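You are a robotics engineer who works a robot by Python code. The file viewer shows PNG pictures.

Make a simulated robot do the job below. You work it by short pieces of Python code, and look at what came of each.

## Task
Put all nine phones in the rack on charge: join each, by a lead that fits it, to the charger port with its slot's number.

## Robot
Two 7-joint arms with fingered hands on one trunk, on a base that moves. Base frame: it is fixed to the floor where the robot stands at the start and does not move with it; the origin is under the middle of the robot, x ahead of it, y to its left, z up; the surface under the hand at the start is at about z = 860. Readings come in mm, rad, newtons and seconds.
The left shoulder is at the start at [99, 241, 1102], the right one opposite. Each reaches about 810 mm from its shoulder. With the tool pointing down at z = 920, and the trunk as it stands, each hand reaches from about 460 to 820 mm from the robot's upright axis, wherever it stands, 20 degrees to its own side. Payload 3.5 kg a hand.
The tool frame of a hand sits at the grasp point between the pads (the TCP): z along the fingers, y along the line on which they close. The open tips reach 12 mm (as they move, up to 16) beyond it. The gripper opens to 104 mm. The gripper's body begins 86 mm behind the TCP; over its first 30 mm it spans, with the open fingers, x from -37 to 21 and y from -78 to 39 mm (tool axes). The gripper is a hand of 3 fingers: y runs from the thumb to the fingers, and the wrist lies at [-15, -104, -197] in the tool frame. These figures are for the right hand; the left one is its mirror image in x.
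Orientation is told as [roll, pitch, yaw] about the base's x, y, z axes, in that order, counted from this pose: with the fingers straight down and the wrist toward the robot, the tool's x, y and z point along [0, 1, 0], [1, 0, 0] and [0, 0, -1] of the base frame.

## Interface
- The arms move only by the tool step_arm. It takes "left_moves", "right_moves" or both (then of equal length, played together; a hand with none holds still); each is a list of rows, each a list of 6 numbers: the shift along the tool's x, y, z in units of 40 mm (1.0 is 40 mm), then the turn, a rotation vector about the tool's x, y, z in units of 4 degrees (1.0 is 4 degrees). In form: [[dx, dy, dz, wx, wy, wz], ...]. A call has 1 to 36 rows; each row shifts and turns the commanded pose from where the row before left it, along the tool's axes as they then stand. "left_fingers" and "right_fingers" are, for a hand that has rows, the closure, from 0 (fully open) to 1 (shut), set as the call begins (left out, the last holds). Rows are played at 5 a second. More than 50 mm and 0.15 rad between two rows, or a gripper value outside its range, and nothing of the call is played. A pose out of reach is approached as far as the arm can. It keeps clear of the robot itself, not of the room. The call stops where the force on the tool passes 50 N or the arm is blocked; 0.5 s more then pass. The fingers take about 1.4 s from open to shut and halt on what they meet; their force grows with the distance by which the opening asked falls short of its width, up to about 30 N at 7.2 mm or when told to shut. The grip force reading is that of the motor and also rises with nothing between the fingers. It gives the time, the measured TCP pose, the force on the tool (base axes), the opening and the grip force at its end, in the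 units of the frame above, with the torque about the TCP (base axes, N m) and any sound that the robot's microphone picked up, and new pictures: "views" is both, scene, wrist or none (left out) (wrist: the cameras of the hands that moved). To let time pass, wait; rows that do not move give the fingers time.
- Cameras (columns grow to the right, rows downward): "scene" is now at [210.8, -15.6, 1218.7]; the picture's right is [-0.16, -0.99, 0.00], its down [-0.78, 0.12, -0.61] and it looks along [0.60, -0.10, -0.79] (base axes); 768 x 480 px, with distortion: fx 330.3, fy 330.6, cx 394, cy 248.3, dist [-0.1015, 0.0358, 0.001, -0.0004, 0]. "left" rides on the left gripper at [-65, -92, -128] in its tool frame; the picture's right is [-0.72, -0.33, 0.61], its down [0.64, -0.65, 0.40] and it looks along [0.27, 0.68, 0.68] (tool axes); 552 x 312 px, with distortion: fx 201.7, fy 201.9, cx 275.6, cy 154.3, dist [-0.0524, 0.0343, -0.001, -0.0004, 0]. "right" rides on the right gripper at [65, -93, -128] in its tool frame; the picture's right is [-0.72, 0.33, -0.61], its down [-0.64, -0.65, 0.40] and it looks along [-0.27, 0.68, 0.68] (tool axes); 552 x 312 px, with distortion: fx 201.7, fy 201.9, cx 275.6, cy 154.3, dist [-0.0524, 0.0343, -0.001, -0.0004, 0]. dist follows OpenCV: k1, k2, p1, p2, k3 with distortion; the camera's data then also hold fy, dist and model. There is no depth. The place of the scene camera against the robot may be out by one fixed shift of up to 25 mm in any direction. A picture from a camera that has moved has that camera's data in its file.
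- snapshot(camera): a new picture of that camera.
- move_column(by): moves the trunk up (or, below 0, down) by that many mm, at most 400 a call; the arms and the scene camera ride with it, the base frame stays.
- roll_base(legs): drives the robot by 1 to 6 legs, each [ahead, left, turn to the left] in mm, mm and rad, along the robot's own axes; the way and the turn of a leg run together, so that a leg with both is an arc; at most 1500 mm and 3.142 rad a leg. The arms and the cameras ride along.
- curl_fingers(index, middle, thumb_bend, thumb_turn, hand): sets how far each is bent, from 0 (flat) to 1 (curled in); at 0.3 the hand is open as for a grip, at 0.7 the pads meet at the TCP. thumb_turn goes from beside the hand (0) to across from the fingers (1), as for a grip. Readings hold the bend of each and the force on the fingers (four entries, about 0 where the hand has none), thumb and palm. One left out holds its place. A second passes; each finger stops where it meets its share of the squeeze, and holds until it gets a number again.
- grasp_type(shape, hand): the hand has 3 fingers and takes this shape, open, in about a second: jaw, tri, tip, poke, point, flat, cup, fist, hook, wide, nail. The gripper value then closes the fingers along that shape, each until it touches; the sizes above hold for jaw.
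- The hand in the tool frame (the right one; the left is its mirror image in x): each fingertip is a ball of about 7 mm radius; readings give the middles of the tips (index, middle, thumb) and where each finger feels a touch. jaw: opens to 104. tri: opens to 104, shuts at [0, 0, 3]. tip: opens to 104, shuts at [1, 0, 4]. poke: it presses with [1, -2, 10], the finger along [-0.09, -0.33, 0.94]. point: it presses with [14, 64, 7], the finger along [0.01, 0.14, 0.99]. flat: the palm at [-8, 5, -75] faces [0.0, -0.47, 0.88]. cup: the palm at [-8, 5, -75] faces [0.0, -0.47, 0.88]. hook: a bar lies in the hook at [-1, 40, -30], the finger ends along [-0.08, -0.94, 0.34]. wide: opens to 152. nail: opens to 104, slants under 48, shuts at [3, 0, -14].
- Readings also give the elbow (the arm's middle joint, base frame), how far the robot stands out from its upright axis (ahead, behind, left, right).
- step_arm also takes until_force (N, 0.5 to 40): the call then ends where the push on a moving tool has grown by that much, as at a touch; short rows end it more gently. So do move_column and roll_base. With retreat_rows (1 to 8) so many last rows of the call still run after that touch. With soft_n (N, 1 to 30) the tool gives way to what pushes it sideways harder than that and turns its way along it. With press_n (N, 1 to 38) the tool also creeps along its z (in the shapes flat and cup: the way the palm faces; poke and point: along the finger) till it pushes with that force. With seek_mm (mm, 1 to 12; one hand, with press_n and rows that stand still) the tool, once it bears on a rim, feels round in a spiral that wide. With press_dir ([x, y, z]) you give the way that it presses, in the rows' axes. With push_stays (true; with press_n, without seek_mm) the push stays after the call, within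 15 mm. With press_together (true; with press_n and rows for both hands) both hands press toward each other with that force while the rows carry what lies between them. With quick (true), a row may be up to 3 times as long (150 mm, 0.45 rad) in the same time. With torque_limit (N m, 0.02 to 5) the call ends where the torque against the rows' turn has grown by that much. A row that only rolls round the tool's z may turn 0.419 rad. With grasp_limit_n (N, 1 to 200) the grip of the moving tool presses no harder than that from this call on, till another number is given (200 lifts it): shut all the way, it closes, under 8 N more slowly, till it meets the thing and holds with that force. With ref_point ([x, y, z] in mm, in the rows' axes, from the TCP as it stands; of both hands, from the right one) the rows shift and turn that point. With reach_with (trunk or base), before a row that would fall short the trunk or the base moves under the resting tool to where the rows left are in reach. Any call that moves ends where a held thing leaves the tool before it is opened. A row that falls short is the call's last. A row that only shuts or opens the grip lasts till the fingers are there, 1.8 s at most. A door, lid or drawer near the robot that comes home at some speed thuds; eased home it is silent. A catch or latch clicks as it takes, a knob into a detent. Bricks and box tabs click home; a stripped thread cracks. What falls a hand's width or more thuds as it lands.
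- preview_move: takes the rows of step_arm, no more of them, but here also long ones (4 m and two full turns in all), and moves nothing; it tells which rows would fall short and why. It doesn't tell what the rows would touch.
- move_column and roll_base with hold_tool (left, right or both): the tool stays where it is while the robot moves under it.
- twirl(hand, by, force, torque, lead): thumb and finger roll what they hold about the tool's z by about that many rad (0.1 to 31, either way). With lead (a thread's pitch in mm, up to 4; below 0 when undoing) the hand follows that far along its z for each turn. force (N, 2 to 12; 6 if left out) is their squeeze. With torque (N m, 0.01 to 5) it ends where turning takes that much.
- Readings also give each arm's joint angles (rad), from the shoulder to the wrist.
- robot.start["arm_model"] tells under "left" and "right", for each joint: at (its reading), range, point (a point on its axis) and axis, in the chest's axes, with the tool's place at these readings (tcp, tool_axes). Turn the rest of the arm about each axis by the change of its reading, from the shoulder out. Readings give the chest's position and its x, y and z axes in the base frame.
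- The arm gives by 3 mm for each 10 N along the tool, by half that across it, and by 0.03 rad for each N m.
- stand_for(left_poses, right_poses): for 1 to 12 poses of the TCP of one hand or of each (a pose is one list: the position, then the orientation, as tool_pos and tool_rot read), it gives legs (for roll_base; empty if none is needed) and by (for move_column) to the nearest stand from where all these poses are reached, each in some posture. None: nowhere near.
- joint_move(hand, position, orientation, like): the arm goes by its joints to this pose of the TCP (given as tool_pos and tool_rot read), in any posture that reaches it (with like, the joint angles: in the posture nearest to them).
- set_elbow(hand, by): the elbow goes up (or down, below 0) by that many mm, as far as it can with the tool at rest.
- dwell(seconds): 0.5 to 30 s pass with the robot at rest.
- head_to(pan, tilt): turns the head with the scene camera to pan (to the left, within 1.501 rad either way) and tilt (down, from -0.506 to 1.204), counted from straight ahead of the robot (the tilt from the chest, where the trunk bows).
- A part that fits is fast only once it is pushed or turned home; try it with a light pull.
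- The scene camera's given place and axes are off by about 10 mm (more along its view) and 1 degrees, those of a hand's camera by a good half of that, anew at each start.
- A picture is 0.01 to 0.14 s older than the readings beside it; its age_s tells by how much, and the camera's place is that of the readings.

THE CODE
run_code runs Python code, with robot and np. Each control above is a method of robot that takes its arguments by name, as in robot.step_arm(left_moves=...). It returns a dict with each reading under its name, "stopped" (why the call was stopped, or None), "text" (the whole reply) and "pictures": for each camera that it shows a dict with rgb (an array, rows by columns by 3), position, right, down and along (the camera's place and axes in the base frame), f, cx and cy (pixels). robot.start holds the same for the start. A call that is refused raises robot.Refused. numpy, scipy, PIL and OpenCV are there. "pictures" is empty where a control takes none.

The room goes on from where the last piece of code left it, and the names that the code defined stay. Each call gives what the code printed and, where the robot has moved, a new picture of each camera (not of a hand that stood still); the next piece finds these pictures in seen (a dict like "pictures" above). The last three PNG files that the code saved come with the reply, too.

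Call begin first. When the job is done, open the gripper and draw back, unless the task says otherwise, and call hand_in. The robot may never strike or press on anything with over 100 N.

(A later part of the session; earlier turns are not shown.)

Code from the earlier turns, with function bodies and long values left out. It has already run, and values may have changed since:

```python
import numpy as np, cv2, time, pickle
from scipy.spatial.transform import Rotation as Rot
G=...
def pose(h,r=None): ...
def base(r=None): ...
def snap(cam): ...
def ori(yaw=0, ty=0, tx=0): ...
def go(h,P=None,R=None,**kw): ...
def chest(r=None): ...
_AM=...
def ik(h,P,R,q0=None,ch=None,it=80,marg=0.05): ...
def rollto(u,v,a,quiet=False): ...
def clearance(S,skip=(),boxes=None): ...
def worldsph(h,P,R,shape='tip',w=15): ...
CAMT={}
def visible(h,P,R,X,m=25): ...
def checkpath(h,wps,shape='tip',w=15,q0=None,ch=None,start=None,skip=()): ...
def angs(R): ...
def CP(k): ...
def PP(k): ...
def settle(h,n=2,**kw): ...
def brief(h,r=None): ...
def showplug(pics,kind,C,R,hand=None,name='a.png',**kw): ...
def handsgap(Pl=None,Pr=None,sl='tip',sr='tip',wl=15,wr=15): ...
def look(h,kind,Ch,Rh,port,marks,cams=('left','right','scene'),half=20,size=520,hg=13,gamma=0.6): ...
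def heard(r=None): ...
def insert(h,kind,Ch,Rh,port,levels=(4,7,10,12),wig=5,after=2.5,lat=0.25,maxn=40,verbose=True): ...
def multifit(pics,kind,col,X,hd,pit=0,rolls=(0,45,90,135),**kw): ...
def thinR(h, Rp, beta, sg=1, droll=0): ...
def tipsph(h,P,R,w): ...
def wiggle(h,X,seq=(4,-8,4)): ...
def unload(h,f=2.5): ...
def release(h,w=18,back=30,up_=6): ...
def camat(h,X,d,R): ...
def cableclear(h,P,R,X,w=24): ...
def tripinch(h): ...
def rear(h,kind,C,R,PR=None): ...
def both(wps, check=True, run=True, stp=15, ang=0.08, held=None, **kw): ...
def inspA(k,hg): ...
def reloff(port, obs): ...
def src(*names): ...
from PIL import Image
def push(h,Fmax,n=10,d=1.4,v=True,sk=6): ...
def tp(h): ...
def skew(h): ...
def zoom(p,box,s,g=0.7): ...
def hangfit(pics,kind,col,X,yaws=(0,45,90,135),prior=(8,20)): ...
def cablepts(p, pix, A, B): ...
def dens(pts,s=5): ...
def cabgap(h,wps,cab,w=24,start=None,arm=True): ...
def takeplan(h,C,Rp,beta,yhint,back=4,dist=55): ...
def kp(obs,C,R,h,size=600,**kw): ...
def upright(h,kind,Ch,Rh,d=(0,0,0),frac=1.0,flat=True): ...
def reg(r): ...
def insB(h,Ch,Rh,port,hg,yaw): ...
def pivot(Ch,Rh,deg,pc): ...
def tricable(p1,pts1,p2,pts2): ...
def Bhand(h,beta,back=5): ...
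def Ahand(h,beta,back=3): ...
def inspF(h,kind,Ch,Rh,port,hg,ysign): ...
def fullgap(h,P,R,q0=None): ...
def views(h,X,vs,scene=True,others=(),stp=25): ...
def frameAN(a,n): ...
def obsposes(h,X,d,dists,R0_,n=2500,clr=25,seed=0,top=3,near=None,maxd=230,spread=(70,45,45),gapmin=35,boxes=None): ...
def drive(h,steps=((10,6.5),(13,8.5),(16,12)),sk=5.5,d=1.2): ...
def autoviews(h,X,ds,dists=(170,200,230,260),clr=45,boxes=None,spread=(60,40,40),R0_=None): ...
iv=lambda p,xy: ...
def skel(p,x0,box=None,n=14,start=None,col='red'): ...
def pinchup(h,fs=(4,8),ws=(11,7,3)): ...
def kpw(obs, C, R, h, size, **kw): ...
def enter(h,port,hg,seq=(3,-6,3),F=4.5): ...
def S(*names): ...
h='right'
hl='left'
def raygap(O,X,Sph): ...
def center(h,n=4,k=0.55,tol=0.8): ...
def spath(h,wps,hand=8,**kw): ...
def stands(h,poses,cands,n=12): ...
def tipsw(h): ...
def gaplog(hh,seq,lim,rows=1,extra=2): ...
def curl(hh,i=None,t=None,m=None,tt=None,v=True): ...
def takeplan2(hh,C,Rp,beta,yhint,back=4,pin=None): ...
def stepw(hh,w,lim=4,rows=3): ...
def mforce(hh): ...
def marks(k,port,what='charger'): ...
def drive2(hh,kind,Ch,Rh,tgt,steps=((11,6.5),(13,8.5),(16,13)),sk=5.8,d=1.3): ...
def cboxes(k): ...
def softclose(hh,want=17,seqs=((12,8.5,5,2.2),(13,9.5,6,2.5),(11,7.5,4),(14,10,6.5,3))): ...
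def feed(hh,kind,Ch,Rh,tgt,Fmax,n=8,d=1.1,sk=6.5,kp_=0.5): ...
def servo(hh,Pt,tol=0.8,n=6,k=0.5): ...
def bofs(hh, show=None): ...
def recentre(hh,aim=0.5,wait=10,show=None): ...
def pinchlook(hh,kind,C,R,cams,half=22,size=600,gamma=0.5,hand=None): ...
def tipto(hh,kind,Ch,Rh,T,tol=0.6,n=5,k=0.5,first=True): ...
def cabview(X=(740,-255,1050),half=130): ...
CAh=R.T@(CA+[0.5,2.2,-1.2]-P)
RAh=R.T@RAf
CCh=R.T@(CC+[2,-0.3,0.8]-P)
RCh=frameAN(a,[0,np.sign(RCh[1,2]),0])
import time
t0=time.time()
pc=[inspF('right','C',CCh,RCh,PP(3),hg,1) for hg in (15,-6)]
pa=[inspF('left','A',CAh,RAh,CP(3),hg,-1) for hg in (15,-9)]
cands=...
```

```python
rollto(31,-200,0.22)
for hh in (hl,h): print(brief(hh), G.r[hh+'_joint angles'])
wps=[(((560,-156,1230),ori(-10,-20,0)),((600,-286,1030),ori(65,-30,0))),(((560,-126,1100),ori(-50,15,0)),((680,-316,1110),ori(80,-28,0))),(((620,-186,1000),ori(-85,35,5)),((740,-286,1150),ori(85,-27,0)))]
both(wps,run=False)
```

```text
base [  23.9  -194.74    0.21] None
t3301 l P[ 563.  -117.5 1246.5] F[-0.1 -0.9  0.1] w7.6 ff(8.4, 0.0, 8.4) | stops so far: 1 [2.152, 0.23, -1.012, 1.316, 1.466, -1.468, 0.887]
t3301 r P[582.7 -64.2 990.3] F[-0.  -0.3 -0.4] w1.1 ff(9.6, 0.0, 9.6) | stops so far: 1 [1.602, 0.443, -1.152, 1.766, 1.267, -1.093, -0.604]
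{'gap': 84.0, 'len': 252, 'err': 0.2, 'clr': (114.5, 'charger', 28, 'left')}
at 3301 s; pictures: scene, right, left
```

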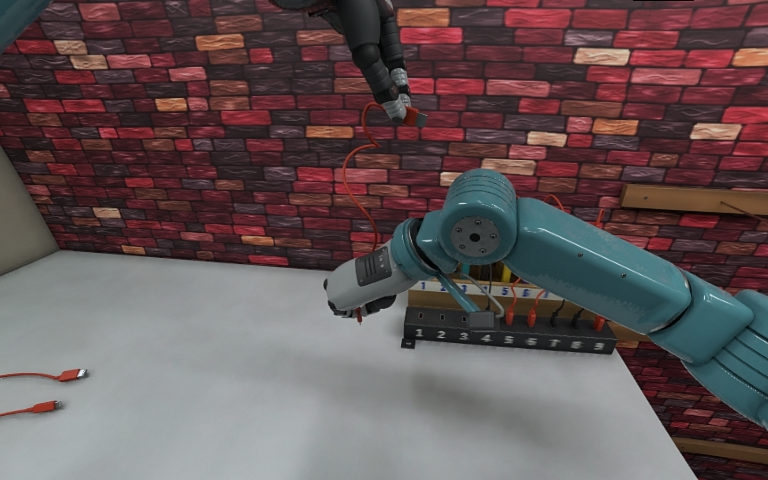

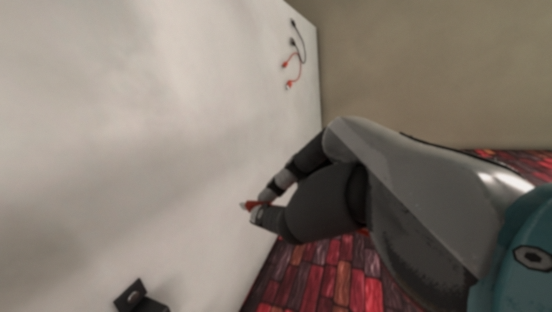

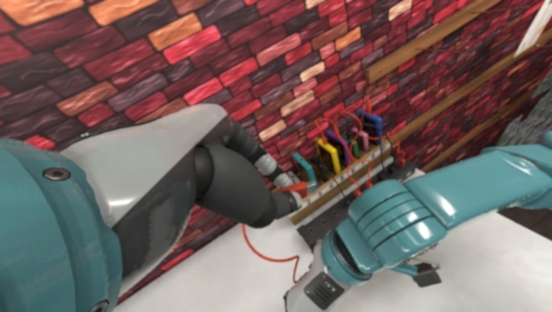

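```python
print(G.r['text'][:300])
both(wps[:2])
```

```text
t: 3300.9
left_tool_pos: [510.7, -264.4, 1246.5]
left_tool_rot: [-0.387, -0.126, -0.446]
left_wrist_force: [-0.3, -0.8, 0.1]
left_torque: [0.01, 0.01, -0.01]
left_grip_width: 7.6
left_gripper_force: 10.3
left_shape: tip
left_bend: [0.69, 1.0, 0.68, 1.0]
left_finger forces: [8.4, 0.0, 0.0, 0.1, 8.4, 
{'gap': 84.0, 'len': 252, 'err': 0.2, 'clr': (116.5, 'phones', 28, 'right')}
t3307 l P[ 561.7 -127.3 1099.7] F[-0.2 -0.7 -1.1] w6.4 ff(8.4, 0.0, 8.3) | stops so far: 1 err 2.2
t3307 r P[ 679.6 -315.8 1110.4] F[ 0.3  0.1 -0.4] w0.0 ff(8.9, 0.0, 8.9) | stops so far: 1 err 0.6
at 3307 s; pictures: scene, right, left
```

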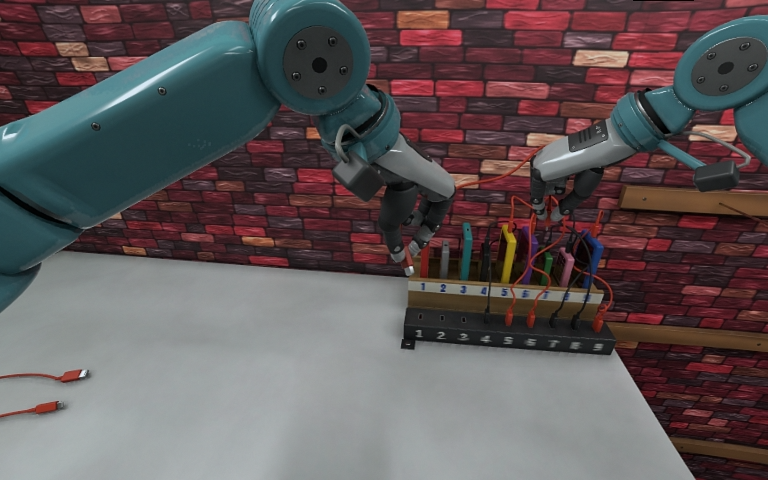

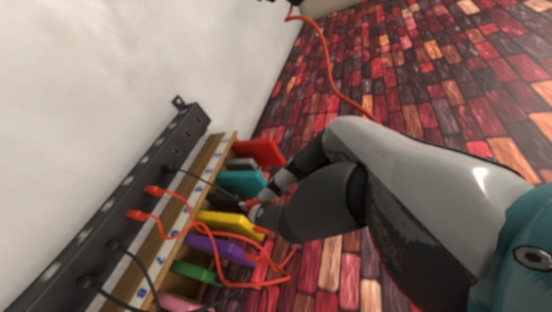

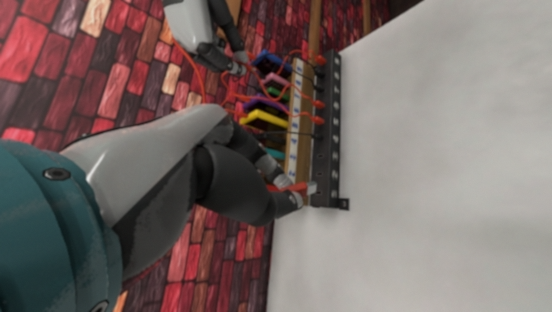

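```python
tp(hl); tp(h)
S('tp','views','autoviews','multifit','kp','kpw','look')
```

```text
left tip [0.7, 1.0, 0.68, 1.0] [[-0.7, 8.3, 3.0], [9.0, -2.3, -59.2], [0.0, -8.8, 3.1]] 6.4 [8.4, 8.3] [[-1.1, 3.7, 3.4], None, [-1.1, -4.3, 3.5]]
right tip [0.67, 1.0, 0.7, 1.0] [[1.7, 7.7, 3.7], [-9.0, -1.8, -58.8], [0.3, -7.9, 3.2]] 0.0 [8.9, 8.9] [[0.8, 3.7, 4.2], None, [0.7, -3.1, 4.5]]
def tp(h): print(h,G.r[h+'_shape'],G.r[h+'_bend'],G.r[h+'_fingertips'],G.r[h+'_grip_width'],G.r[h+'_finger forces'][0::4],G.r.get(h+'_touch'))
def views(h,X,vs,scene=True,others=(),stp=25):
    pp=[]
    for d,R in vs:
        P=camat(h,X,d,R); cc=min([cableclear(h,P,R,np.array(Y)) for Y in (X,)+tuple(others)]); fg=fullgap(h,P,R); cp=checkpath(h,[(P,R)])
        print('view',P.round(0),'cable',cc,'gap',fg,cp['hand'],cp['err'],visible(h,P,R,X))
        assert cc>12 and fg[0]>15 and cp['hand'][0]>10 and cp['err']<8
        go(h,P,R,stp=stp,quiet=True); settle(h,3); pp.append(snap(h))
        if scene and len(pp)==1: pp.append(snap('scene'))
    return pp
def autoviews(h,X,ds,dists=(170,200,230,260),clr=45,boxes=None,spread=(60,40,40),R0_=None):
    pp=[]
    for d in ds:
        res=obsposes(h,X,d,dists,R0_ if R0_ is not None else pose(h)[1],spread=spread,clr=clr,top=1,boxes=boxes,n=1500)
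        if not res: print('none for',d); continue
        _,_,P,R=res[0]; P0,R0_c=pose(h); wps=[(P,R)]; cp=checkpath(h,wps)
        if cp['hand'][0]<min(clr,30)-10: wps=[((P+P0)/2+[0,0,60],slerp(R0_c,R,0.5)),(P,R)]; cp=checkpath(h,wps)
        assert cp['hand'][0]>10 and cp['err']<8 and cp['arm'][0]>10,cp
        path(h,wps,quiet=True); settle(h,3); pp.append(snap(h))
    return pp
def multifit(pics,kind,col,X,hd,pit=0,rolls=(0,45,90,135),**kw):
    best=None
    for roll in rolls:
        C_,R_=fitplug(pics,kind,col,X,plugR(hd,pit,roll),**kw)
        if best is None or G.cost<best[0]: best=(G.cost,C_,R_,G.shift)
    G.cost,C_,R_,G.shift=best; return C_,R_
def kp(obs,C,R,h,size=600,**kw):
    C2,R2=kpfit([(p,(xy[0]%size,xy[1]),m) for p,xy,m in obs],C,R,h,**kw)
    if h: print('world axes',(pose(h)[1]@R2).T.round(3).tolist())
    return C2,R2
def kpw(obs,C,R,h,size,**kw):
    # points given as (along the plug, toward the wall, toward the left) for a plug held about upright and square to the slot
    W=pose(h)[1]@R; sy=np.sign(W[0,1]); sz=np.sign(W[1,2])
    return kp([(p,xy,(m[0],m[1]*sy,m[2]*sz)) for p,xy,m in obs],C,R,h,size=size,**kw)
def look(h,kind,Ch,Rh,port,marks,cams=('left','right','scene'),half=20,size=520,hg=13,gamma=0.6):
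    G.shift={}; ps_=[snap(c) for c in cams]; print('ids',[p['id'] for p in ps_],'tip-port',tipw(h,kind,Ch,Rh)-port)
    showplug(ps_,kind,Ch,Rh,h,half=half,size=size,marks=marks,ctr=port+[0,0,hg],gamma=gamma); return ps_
at 3307 s; pictures: none, as the robot has not moved
```

```python
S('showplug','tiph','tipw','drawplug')
both([wps[2]])
settle(hl,3)
G.shift={}
pq=[snap(c) for c in ('left','scene','right')]
showplug(pq,'A',CAh,RAh,hl,half=24,size=600)
```

```text
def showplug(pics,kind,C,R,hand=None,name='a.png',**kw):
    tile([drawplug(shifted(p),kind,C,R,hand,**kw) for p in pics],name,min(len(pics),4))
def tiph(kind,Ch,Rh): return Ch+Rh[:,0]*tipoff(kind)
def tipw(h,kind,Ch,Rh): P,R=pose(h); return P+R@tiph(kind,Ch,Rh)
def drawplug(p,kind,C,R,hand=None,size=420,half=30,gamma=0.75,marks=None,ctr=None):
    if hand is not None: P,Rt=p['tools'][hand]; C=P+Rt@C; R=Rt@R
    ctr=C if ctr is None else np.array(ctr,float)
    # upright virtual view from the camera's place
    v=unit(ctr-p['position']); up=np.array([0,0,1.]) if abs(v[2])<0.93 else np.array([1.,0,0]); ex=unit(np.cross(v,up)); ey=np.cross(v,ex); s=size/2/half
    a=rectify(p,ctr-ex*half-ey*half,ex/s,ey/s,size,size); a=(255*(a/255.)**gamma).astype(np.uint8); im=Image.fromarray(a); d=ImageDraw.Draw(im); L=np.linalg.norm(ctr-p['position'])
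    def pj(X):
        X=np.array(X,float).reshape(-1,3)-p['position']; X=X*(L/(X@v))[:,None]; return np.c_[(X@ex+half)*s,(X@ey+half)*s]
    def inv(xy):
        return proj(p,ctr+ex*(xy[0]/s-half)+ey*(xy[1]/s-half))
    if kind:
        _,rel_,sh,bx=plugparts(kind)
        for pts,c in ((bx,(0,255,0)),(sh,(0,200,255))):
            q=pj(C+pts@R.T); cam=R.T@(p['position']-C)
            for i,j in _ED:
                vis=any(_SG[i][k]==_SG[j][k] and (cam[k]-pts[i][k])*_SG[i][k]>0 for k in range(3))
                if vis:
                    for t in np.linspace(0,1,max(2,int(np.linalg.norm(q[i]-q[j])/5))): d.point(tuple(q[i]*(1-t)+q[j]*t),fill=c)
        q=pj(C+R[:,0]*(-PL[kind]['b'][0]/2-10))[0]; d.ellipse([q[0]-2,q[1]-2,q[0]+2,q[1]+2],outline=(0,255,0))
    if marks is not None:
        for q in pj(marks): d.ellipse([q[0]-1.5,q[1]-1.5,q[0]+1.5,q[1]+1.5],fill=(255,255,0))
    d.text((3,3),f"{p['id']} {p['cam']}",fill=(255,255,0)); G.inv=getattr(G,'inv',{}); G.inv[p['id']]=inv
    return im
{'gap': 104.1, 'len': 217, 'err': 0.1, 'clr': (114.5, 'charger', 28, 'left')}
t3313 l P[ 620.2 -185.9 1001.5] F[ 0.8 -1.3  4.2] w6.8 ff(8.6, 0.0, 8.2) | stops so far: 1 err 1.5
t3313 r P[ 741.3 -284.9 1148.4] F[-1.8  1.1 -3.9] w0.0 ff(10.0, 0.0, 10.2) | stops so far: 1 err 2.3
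at 3316 s; pictures: scene, right, left, a.png
```

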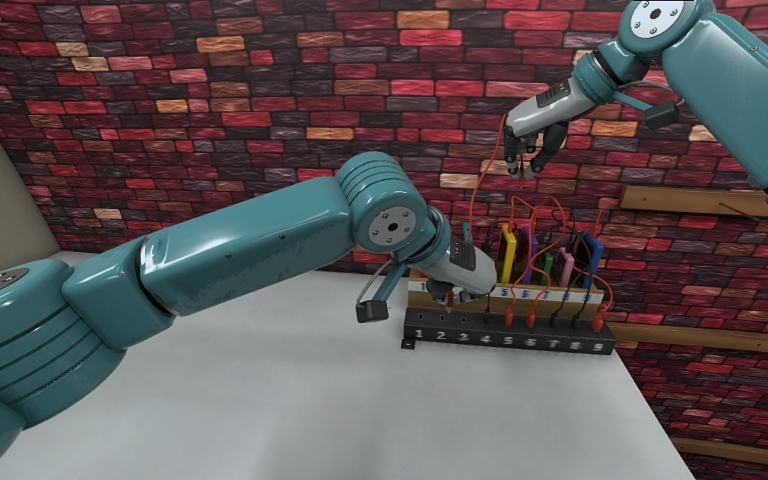

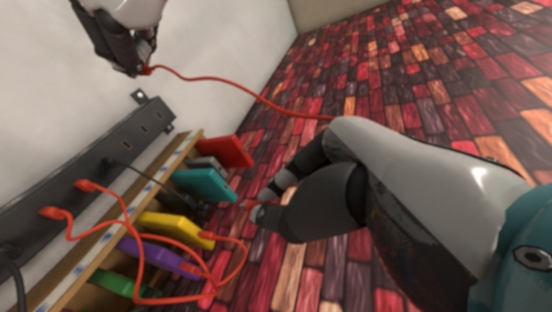

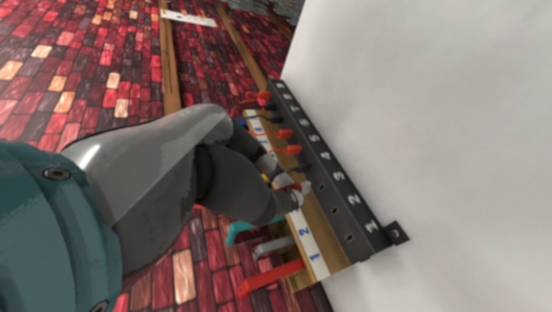

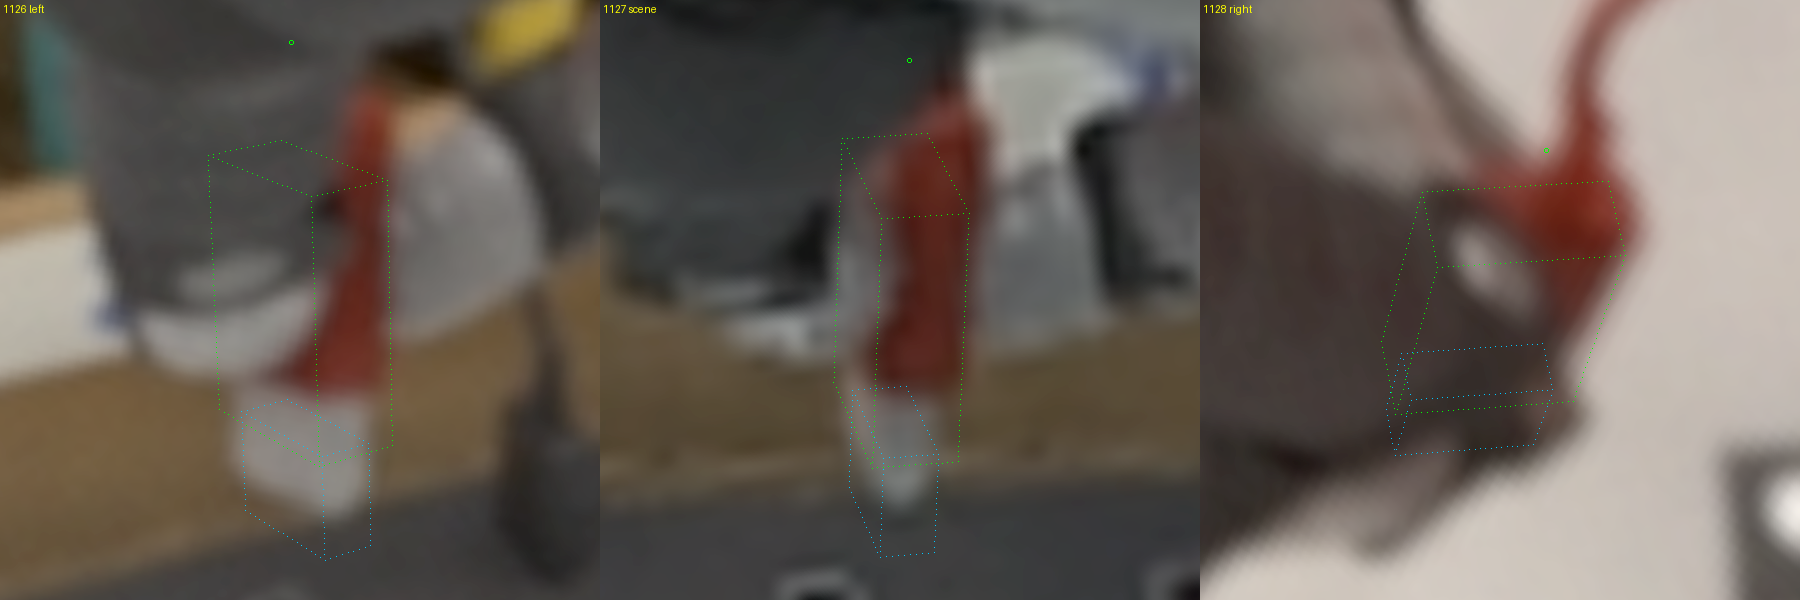

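```python
P,R=pose(h)
print(fullgap(h,np.array([722,-270,1130.]),R))
go(h,(722,-272,1128),R,stp=12)
print(mforce(h),mforce(hl)); tp(h); tp(hl)
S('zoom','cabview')
q=snap('scene'); q2=snap('left'); q3=snap('right')
Image.fromarray(q['rgb'][60:340,400:660]).resize((1040,1120),Image.LANCZOS).save('a.png')
```

```text
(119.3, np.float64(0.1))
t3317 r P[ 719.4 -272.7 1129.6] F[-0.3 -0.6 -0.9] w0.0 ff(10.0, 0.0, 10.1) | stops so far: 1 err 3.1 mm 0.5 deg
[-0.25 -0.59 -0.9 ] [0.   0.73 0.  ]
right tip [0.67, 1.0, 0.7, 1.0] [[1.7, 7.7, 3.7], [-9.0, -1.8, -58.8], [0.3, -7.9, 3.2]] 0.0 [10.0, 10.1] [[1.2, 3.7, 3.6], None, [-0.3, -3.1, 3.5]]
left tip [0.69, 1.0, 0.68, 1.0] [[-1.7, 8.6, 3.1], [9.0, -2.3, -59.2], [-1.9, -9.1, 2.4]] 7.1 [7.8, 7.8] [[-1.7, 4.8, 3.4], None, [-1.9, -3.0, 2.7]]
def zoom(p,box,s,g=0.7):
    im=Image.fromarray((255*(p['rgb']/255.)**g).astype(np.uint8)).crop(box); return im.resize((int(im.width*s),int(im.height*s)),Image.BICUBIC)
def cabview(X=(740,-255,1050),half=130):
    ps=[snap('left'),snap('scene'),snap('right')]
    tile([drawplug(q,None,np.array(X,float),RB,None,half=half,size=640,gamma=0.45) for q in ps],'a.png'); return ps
at 3317 s; pictures: scene, right, a.png
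```

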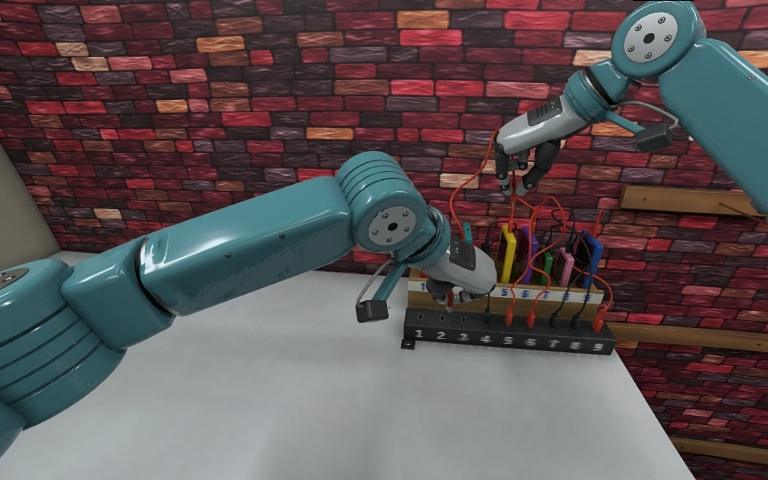

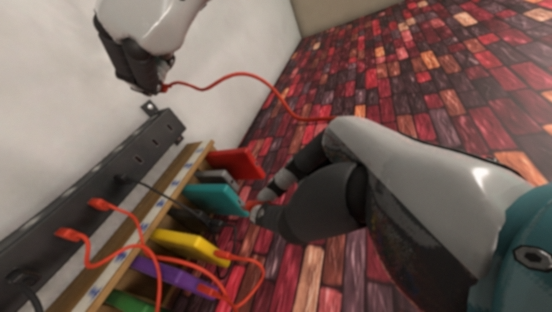

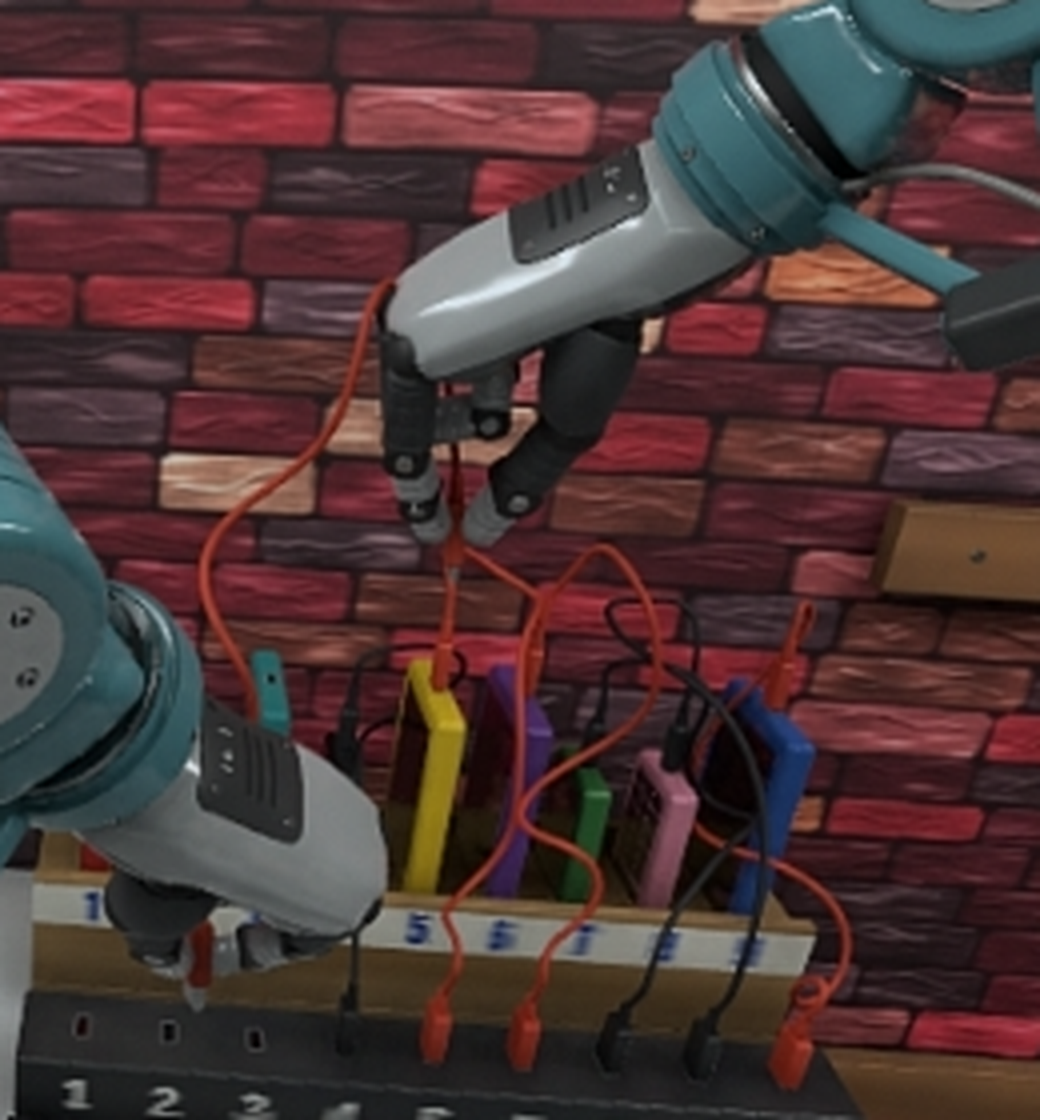

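```python
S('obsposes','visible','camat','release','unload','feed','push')
print(base())
pc=[inspF('right','C',CCh,RCh,PP(3),hg,1) for hg in (45,15,-6)]
print(checkpath(h,pc))
```

```text
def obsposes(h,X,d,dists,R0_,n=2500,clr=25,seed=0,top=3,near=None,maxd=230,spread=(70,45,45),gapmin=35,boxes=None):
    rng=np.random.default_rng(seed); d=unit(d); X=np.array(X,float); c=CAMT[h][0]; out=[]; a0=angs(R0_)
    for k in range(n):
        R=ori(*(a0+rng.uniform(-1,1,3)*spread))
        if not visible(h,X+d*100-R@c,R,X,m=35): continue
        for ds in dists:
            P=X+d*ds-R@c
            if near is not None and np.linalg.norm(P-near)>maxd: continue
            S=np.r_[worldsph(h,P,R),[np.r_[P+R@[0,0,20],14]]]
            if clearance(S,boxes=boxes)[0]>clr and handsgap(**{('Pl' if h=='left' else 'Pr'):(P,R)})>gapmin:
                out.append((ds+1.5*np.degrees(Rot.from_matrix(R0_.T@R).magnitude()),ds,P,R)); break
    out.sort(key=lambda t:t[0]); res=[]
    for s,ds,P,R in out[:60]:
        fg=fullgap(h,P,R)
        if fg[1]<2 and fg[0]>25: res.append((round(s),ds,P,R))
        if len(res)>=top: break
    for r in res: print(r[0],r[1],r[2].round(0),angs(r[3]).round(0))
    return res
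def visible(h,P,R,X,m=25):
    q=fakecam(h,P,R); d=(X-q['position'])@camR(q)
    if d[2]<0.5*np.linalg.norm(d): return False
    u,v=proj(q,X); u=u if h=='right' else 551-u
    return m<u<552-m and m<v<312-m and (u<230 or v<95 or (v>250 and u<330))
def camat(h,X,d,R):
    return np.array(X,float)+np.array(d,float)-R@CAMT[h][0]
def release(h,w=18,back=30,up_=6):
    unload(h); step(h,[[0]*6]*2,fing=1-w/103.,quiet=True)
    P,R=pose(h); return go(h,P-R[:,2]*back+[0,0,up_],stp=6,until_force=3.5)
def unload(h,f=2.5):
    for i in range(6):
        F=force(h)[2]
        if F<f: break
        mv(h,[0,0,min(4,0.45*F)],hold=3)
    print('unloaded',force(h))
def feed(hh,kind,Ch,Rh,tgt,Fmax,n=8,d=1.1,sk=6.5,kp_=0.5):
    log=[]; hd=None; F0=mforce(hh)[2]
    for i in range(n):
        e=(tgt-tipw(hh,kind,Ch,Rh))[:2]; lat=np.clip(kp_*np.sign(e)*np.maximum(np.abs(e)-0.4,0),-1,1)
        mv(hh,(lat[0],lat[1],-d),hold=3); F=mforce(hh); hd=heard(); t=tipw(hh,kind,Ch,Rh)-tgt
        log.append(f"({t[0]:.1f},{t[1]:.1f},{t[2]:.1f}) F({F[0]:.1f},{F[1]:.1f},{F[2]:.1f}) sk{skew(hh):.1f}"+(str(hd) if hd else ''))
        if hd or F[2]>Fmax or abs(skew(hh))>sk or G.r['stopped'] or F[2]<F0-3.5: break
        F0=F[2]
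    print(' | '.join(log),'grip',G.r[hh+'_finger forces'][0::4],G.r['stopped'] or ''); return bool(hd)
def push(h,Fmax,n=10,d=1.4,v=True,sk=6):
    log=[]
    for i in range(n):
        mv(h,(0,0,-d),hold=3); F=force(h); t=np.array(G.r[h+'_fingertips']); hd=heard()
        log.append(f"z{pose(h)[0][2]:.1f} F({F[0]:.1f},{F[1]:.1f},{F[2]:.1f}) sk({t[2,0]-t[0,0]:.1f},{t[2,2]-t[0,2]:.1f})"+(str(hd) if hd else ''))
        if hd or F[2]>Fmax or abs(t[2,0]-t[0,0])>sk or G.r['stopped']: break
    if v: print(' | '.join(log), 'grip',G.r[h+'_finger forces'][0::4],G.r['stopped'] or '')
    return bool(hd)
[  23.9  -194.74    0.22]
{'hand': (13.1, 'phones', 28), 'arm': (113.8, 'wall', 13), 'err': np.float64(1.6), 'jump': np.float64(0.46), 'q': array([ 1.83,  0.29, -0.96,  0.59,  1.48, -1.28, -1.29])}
at 3317 s; pictures: none, as the robot has not moved
```

```python
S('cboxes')
for d in ((-0.5,0.8,0.35),(-0.2,0.9,0.35),(-0.6,0.7,0.3)):
    print(d); res=obsposes(hl,PP(3)+[0,0,8],d,(200,230,260,290),ori(-70,35,-10),n=1500,clr=30,top=3,spread=(40,25,35),boxes=cboxes(4))
    for r_ in res: print('   A dir',(r_[3]@RAh[:,0]).round(2),'gap to right at hover',handsgap(Pl=(r_[2],r_[3]),Pr=pc[1]))
```

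```text
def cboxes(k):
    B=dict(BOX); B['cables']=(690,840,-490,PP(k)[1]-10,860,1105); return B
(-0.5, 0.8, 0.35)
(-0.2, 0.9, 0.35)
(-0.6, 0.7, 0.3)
at 3317 s; pictures: none, as the robot has not moved
```

```python
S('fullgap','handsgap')
X=PP(3)+[0,0,8]; c=CAMT[hl][0]; rg=np.random.default_rng(1); out=[]
Sr=worldsph(h,*pc[1])
for k in range(6000):
    a=np.array([-60,30,-20.])+rg.uniform(-1,1,3)*[50,30,45]; R=ori(*a)
    P=np.array([720,-100,1060.])+rg.uniform(-1,1,3)*[90,70,70]
    if not visible(hl,P,R,X,m=30): continue
    cam=P+R@c; d=cam-X; L=np.linalg.norm(d)
    if d[1]/L<0.6 or d[2]<25: continue
    S_=np.r_[worldsph(hl,P,R),[np.r_[P+R@[0,0,20],14]]]
    cl=clearance(S_,boxes=cboxes(4))[0]
    g=(np.linalg.norm(S_[:,None,:3]-Sr[None,:,:3],axis=2)-S_[:,None,3]-Sr[None,:,3]).min()
    if cl<25 or g<35: continue
    out.append((L+1.2*np.degrees(Rot.from_matrix(pose(hl)[1].T@R).magnitude()),L,P,a,d/L,cl,g))
out.sort(key=lambda t:t[0]); print(len(out))
for o_ in out[:10]:
    q_,e=ik(hl,o_[2],ori(*o_[3])); print(round(o_[0]),round(o_[1]),o_[2].round(0),o_[3].round(0),o_[4].round(2),round(o_[5]),round(o_[6]),round(e,1),q_.round(2))
```

```text
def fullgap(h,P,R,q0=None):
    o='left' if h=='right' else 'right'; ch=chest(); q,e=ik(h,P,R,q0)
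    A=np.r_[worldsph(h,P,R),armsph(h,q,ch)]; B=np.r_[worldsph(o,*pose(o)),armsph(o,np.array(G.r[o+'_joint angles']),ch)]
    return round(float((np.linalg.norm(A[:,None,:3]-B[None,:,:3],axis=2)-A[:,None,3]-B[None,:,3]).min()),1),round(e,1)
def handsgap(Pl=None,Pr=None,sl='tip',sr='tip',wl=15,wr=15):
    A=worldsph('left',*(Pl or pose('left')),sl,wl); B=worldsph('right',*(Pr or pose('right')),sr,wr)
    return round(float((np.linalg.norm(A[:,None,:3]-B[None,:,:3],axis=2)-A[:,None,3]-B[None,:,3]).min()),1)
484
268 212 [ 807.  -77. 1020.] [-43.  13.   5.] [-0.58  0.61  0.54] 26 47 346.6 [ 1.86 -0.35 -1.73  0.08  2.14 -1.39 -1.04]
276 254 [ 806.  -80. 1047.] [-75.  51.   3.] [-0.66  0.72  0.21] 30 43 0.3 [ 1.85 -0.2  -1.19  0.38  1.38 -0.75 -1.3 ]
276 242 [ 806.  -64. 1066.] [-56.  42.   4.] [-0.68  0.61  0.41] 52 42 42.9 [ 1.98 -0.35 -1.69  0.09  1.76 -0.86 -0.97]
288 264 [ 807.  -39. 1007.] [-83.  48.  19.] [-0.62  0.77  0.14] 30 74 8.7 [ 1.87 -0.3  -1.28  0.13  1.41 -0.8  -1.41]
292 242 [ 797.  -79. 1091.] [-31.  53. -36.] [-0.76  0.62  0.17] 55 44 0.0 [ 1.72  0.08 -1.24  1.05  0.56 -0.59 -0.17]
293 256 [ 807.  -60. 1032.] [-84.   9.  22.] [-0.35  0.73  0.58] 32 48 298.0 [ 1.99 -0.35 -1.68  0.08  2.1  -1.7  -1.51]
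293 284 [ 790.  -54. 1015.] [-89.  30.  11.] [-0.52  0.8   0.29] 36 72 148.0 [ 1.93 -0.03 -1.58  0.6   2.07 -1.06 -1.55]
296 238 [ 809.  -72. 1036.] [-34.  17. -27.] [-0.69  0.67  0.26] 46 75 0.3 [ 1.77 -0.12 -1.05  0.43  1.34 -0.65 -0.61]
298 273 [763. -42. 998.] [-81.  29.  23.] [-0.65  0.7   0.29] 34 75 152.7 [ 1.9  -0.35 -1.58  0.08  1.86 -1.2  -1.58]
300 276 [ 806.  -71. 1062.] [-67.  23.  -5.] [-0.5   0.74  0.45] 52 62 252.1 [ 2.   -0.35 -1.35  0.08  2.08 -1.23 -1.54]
at 3317 s; pictures: none, as the robot has not moved
```

```python
good=[]
for o_ in out[:250]:
    q_,e=ik(hl,o_[2],ori(*o_[3]),it=40)
    m=_AM[hl]['rng']; mg=np.minimum(q_-m[:,0],m[:,1]-q_).min()
    if e<1 and mg>0.25: good.append((o_,q_,mg))
for o_,q_,mg in good[:12]:
    print(round(o_[0]),round(o_[1]),o_[2].round(0),o_[3].round(0),o_[4].round(2),round(o_[5]),round(o_[6]),round(mg,2),'Adir',(ori(*o_[3])@RAh[:,0]).round(2))
```

```text
292 242 [ 797.  -79. 1091.] [-31.  53. -36.] [-0.76  0.62  0.17] 55 44 0.48 Adir [ 0.38 -0.18 -0.91]
296 238 [ 809.  -72. 1036.] [-34.  17. -27.] [-0.69  0.67  0.26] 46 75 0.28 Adir [ 0.   -0.58 -0.82]
301 251 [ 795.  -66. 1012.] [-39.  24. -25.] [-0.71  0.69  0.13] 40 78 0.41 Adir [-0.   -0.48 -0.88]
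302 271 [ 797.  -62. 1068.] [-53.  48. -18.] [-0.67  0.71  0.21] 56 66 0.45 Adir [ 0.16 -0.15 -0.98]
304 271 [ 767.  -62. 1031.] [-58.  52.  -2.] [-0.79  0.61  0.12] 31 65 0.49 Adir [ 0.12  0.05 -0.99]
305 225 [ 788.  -70. 1001.] [-21.   3. -22.] [-0.76  0.6   0.25] 46 87 0.37 Adir [ 0.01 -0.71 -0.7 ]
307 280 [ 792.  -32. 1049.] [-77.  49.  17.] [-0.65  0.71  0.26] 59 76 0.28 Adir [ 0.01  0.22 -0.97]
310 255 [ 785.  -82. 1059.] [-34.  24. -32.] [-0.76  0.6   0.25] 41 64 0.48 Adir [ 0.09 -0.54 -0.84]
310 268 [ 789.  -71. 1116.] [-41.  53. -26.] [-0.72  0.62  0.31] 62 58 0.49 Adir [ 0.3  -0.14 -0.94]
312 257 [ 778. -106. 1118.] [-34.  54. -54.] [-0.73  0.67  0.14] 71 40 0.59 Adir [ 0.45 -0.38 -0.81]
313 271 [ 807.  -57. 1044.] [-46.  32. -31.] [-0.62  0.77  0.14] 47 90 0.4 Adir [ 0.05 -0.46 -0.89]
319 284 [ 806.  -44. 1111.] [-55.  55. -15.] [-0.61  0.72  0.31] 46 78 0.44 Adir [ 0.24 -0.04 -0.97]
at 3317 s; pictures: none, as the robot has not moved
```

```python
wps=[(((700,-100,1060),ori(-68,42,-8)),((735,-262,1125),ori(88,-27,0))),(((797,-62,1068),ori(-53,48,-18)),(pc[0][0]+[-8,0,8],pc[0][1]))]
both(wps,stp=12)
print(mforce(h),mforce(hl)); tp(h); tp(hl)
ps=look(h,'C',CCh,RCh,PP(3)+[0,0,50],None,half=26,size=600)
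```

```text
{'gap': 70.6, 'len': 178, 'err': 0.3, 'clr': (48.9, 'phones', 28, 'left')}
t3322 l P[ 797.6  -63.  1070.3] F[-0.3  0.2  0.1] w8.1 ff(8.1, 0.0, 8.1) | stops so far: 1 err 2.6
t3322 r P[ 796.1 -220.6 1099.7] F[ 0.  -0.8  0.7] w0.0 ff(10.0, 0.0, 10.0) | stops so far: 1 err 1.8
[ 0.02 -0.82  0.7 ] [-0.27  0.24  0.1 ]
right tip [0.67, 1.0, 0.7, 1.0] [[1.7, 7.7, 3.7], [-9.0, -1.8, -58.8], [0.3, -7.9, 3.2]] 0.0 [10.0, 10.0] [[0.1, 3.9, 4.5], None, [0.7, -2.2, 4.4]]
left tip [0.69, 1.0, 0.68, 1.0] [[-1.7, 8.6, 3.1], [9.0, -2.3, -59.2], [-0.9, -9.1, 2.1]] 8.1 [8.1, 8.1] [[-1.4, 4.7, 2.6], None, [-0.8, -2.7, 3.3]]
ids [1132, 1133, 1134] tip-port [-6.41 -0.76  2.68]
at 3323 s; pictures: scene, right, left, a.png
```

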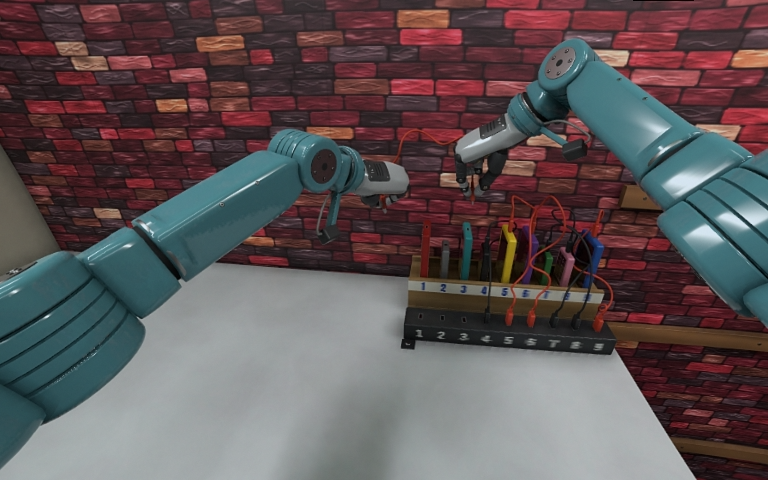

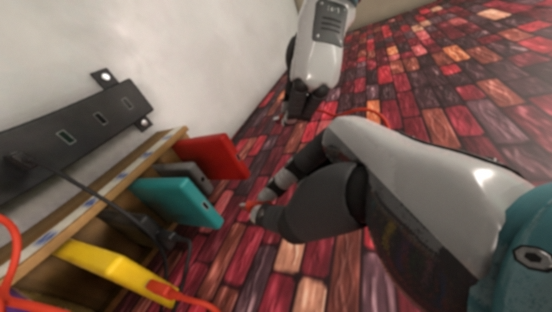

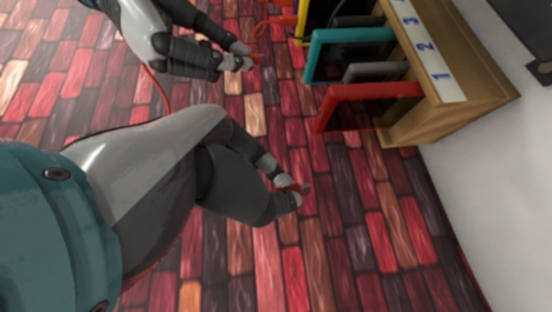

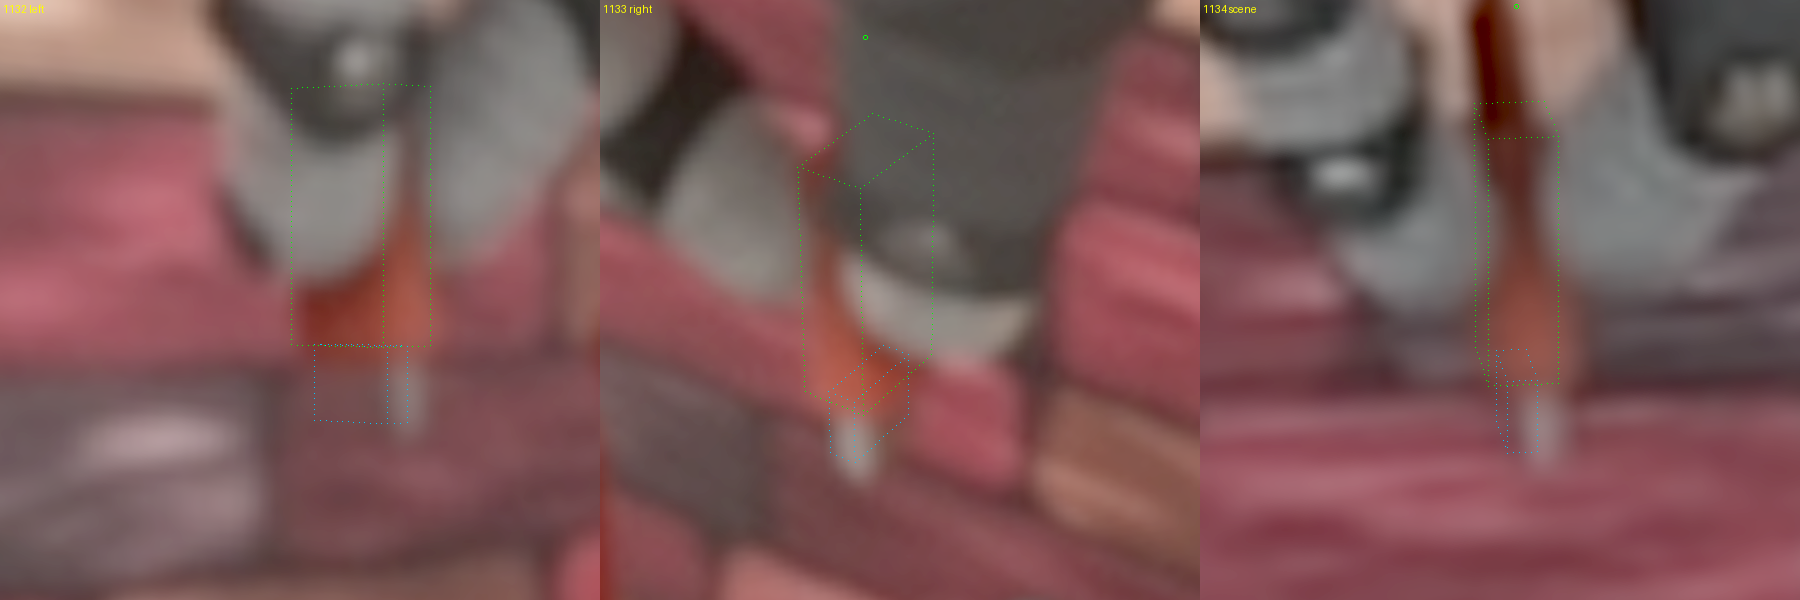

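```python
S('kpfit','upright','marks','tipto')
obs=[(ps[0],(408,437),(17.3,-4.0,0)),(ps[1],(855,478),(17.3,-4.0,0)),(ps[2],(1545,467),(17.3,-4.0,0)),(ps[0],(412,360),(11,-5.25,0)),(ps[1],(840,415),(11,-5.25,0)),(ps[2],(1533,393),(11,-5.25,0)),(ps[0],(300,357),(11,5.25,3)),(ps[2],(1487,40),(-20,0,0))]
C2,R2=kpw(obs,CCh,RCh,h,600)
print(C2,R2.round(2))
showplug(ps,'C',C2,R2,h,half=26,size=600)
```

```text
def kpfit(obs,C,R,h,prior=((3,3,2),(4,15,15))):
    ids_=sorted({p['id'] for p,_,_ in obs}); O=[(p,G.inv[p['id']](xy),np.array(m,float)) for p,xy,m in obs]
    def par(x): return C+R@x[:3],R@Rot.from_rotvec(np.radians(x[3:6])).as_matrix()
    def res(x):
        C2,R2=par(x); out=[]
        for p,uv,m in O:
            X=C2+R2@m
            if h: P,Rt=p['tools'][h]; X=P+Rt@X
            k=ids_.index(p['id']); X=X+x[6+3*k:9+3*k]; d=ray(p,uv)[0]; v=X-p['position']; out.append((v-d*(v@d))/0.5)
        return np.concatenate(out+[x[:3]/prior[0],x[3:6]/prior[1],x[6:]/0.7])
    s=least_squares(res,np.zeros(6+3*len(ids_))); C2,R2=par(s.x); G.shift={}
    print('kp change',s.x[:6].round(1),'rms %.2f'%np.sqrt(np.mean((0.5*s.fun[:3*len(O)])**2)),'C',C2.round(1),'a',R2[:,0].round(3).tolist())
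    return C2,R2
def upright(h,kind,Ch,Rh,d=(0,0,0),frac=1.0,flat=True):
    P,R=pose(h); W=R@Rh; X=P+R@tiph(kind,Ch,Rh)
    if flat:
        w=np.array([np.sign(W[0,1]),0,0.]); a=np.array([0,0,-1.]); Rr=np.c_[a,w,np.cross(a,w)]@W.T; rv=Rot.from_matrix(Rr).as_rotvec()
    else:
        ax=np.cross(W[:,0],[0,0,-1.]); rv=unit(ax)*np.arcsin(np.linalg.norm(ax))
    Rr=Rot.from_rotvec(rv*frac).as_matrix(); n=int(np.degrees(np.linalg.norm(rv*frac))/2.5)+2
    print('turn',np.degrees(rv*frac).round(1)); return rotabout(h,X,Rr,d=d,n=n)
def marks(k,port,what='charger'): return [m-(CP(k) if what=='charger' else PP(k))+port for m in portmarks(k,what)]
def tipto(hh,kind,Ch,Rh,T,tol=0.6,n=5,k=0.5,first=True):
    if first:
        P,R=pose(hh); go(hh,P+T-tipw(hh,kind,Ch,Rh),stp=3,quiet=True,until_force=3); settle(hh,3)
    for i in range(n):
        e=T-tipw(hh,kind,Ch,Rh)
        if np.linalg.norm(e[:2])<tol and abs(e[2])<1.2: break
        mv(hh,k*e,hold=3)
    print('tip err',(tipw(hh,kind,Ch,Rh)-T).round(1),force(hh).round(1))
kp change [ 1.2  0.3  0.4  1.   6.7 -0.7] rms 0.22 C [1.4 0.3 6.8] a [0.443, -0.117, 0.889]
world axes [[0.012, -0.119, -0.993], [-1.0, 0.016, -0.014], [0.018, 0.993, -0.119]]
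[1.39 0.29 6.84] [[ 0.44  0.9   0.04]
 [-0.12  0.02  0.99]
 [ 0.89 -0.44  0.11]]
at 3323 s; pictures: a.png
```

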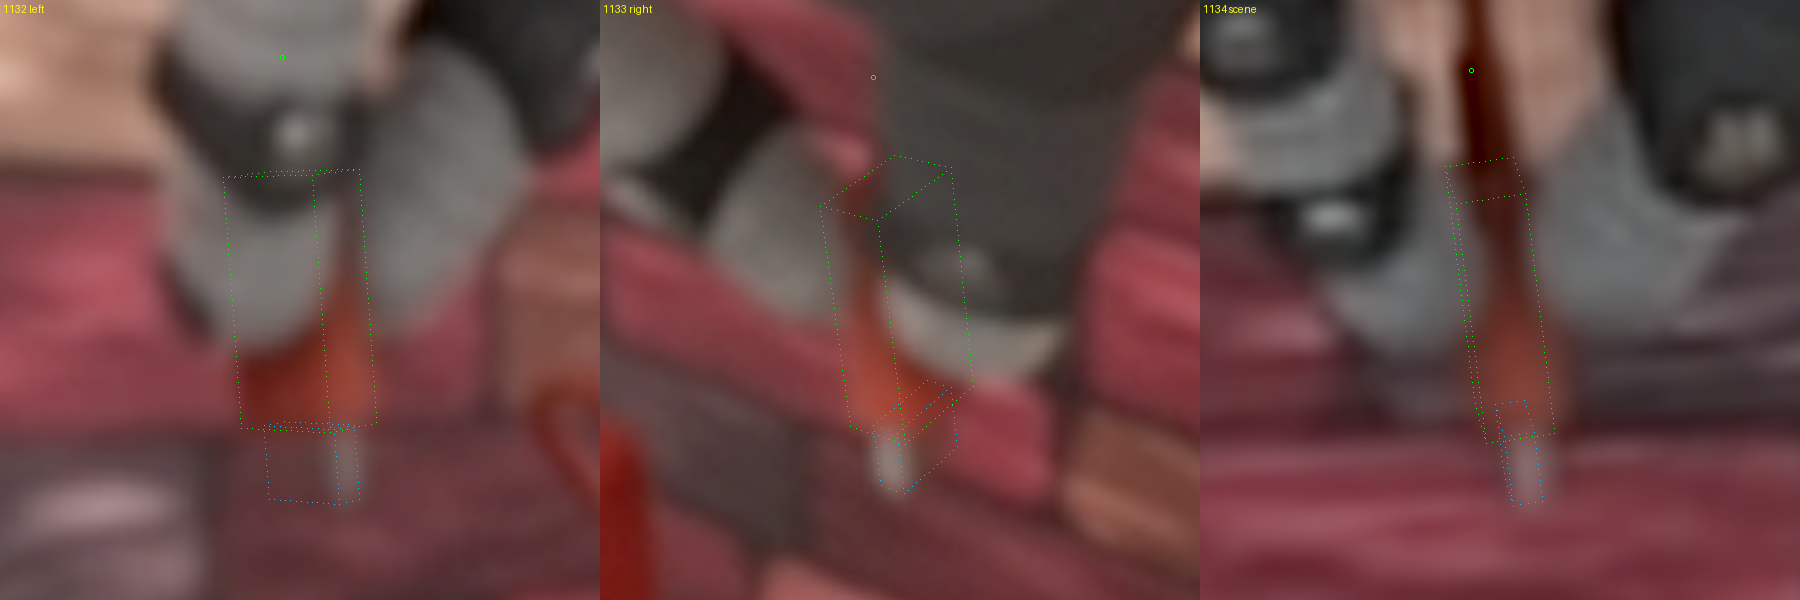

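```python
CCh,RCh=C2,R2
port=PP(3)+[0,0,-1.3]
p1=inspF(h,'C',CCh,RCh,port,25,1); p2=inspF(h,'C',CCh,RCh,port,6,1)
print(angs(p1[1]),checkpath(h,[p1,p2]))
go(h,*p1,stp=8,until_force=4); tipto(h,'C',CCh,RCh,port+[0,0,6])
ps=look(h,'C',CCh,RCh,port,marks(3,port,'phone'),half=20,size=600,hg=8)
```

```text
[ 87.66 -26.28  -7.48] {'hand': (27.6, 'phones', 28), 'arm': (109.2, 'wall', 13), 'err': np.float64(0.1), 'jump': np.float64(0.09), 'q': array([ 1.82,  0.31, -0.89,  0.56,  1.56, -1.27, -1.34])}
t3324 r P[ 803.  -220.4 1071.5] F[ 0.4 -0.9 -0.6] w0.0 ff(9.9, 0.1, 10.0) | stops so far: 1 err 0.8 mm 0.5 deg
tip err [-0.4 -0.1 -0.7] [ 0.5  0.5 -0.4]
ids [1135, 1136, 1137] tip-port [-0.43 -0.13  5.33]
at 3331 s; pictures: scene, right, a.png
```

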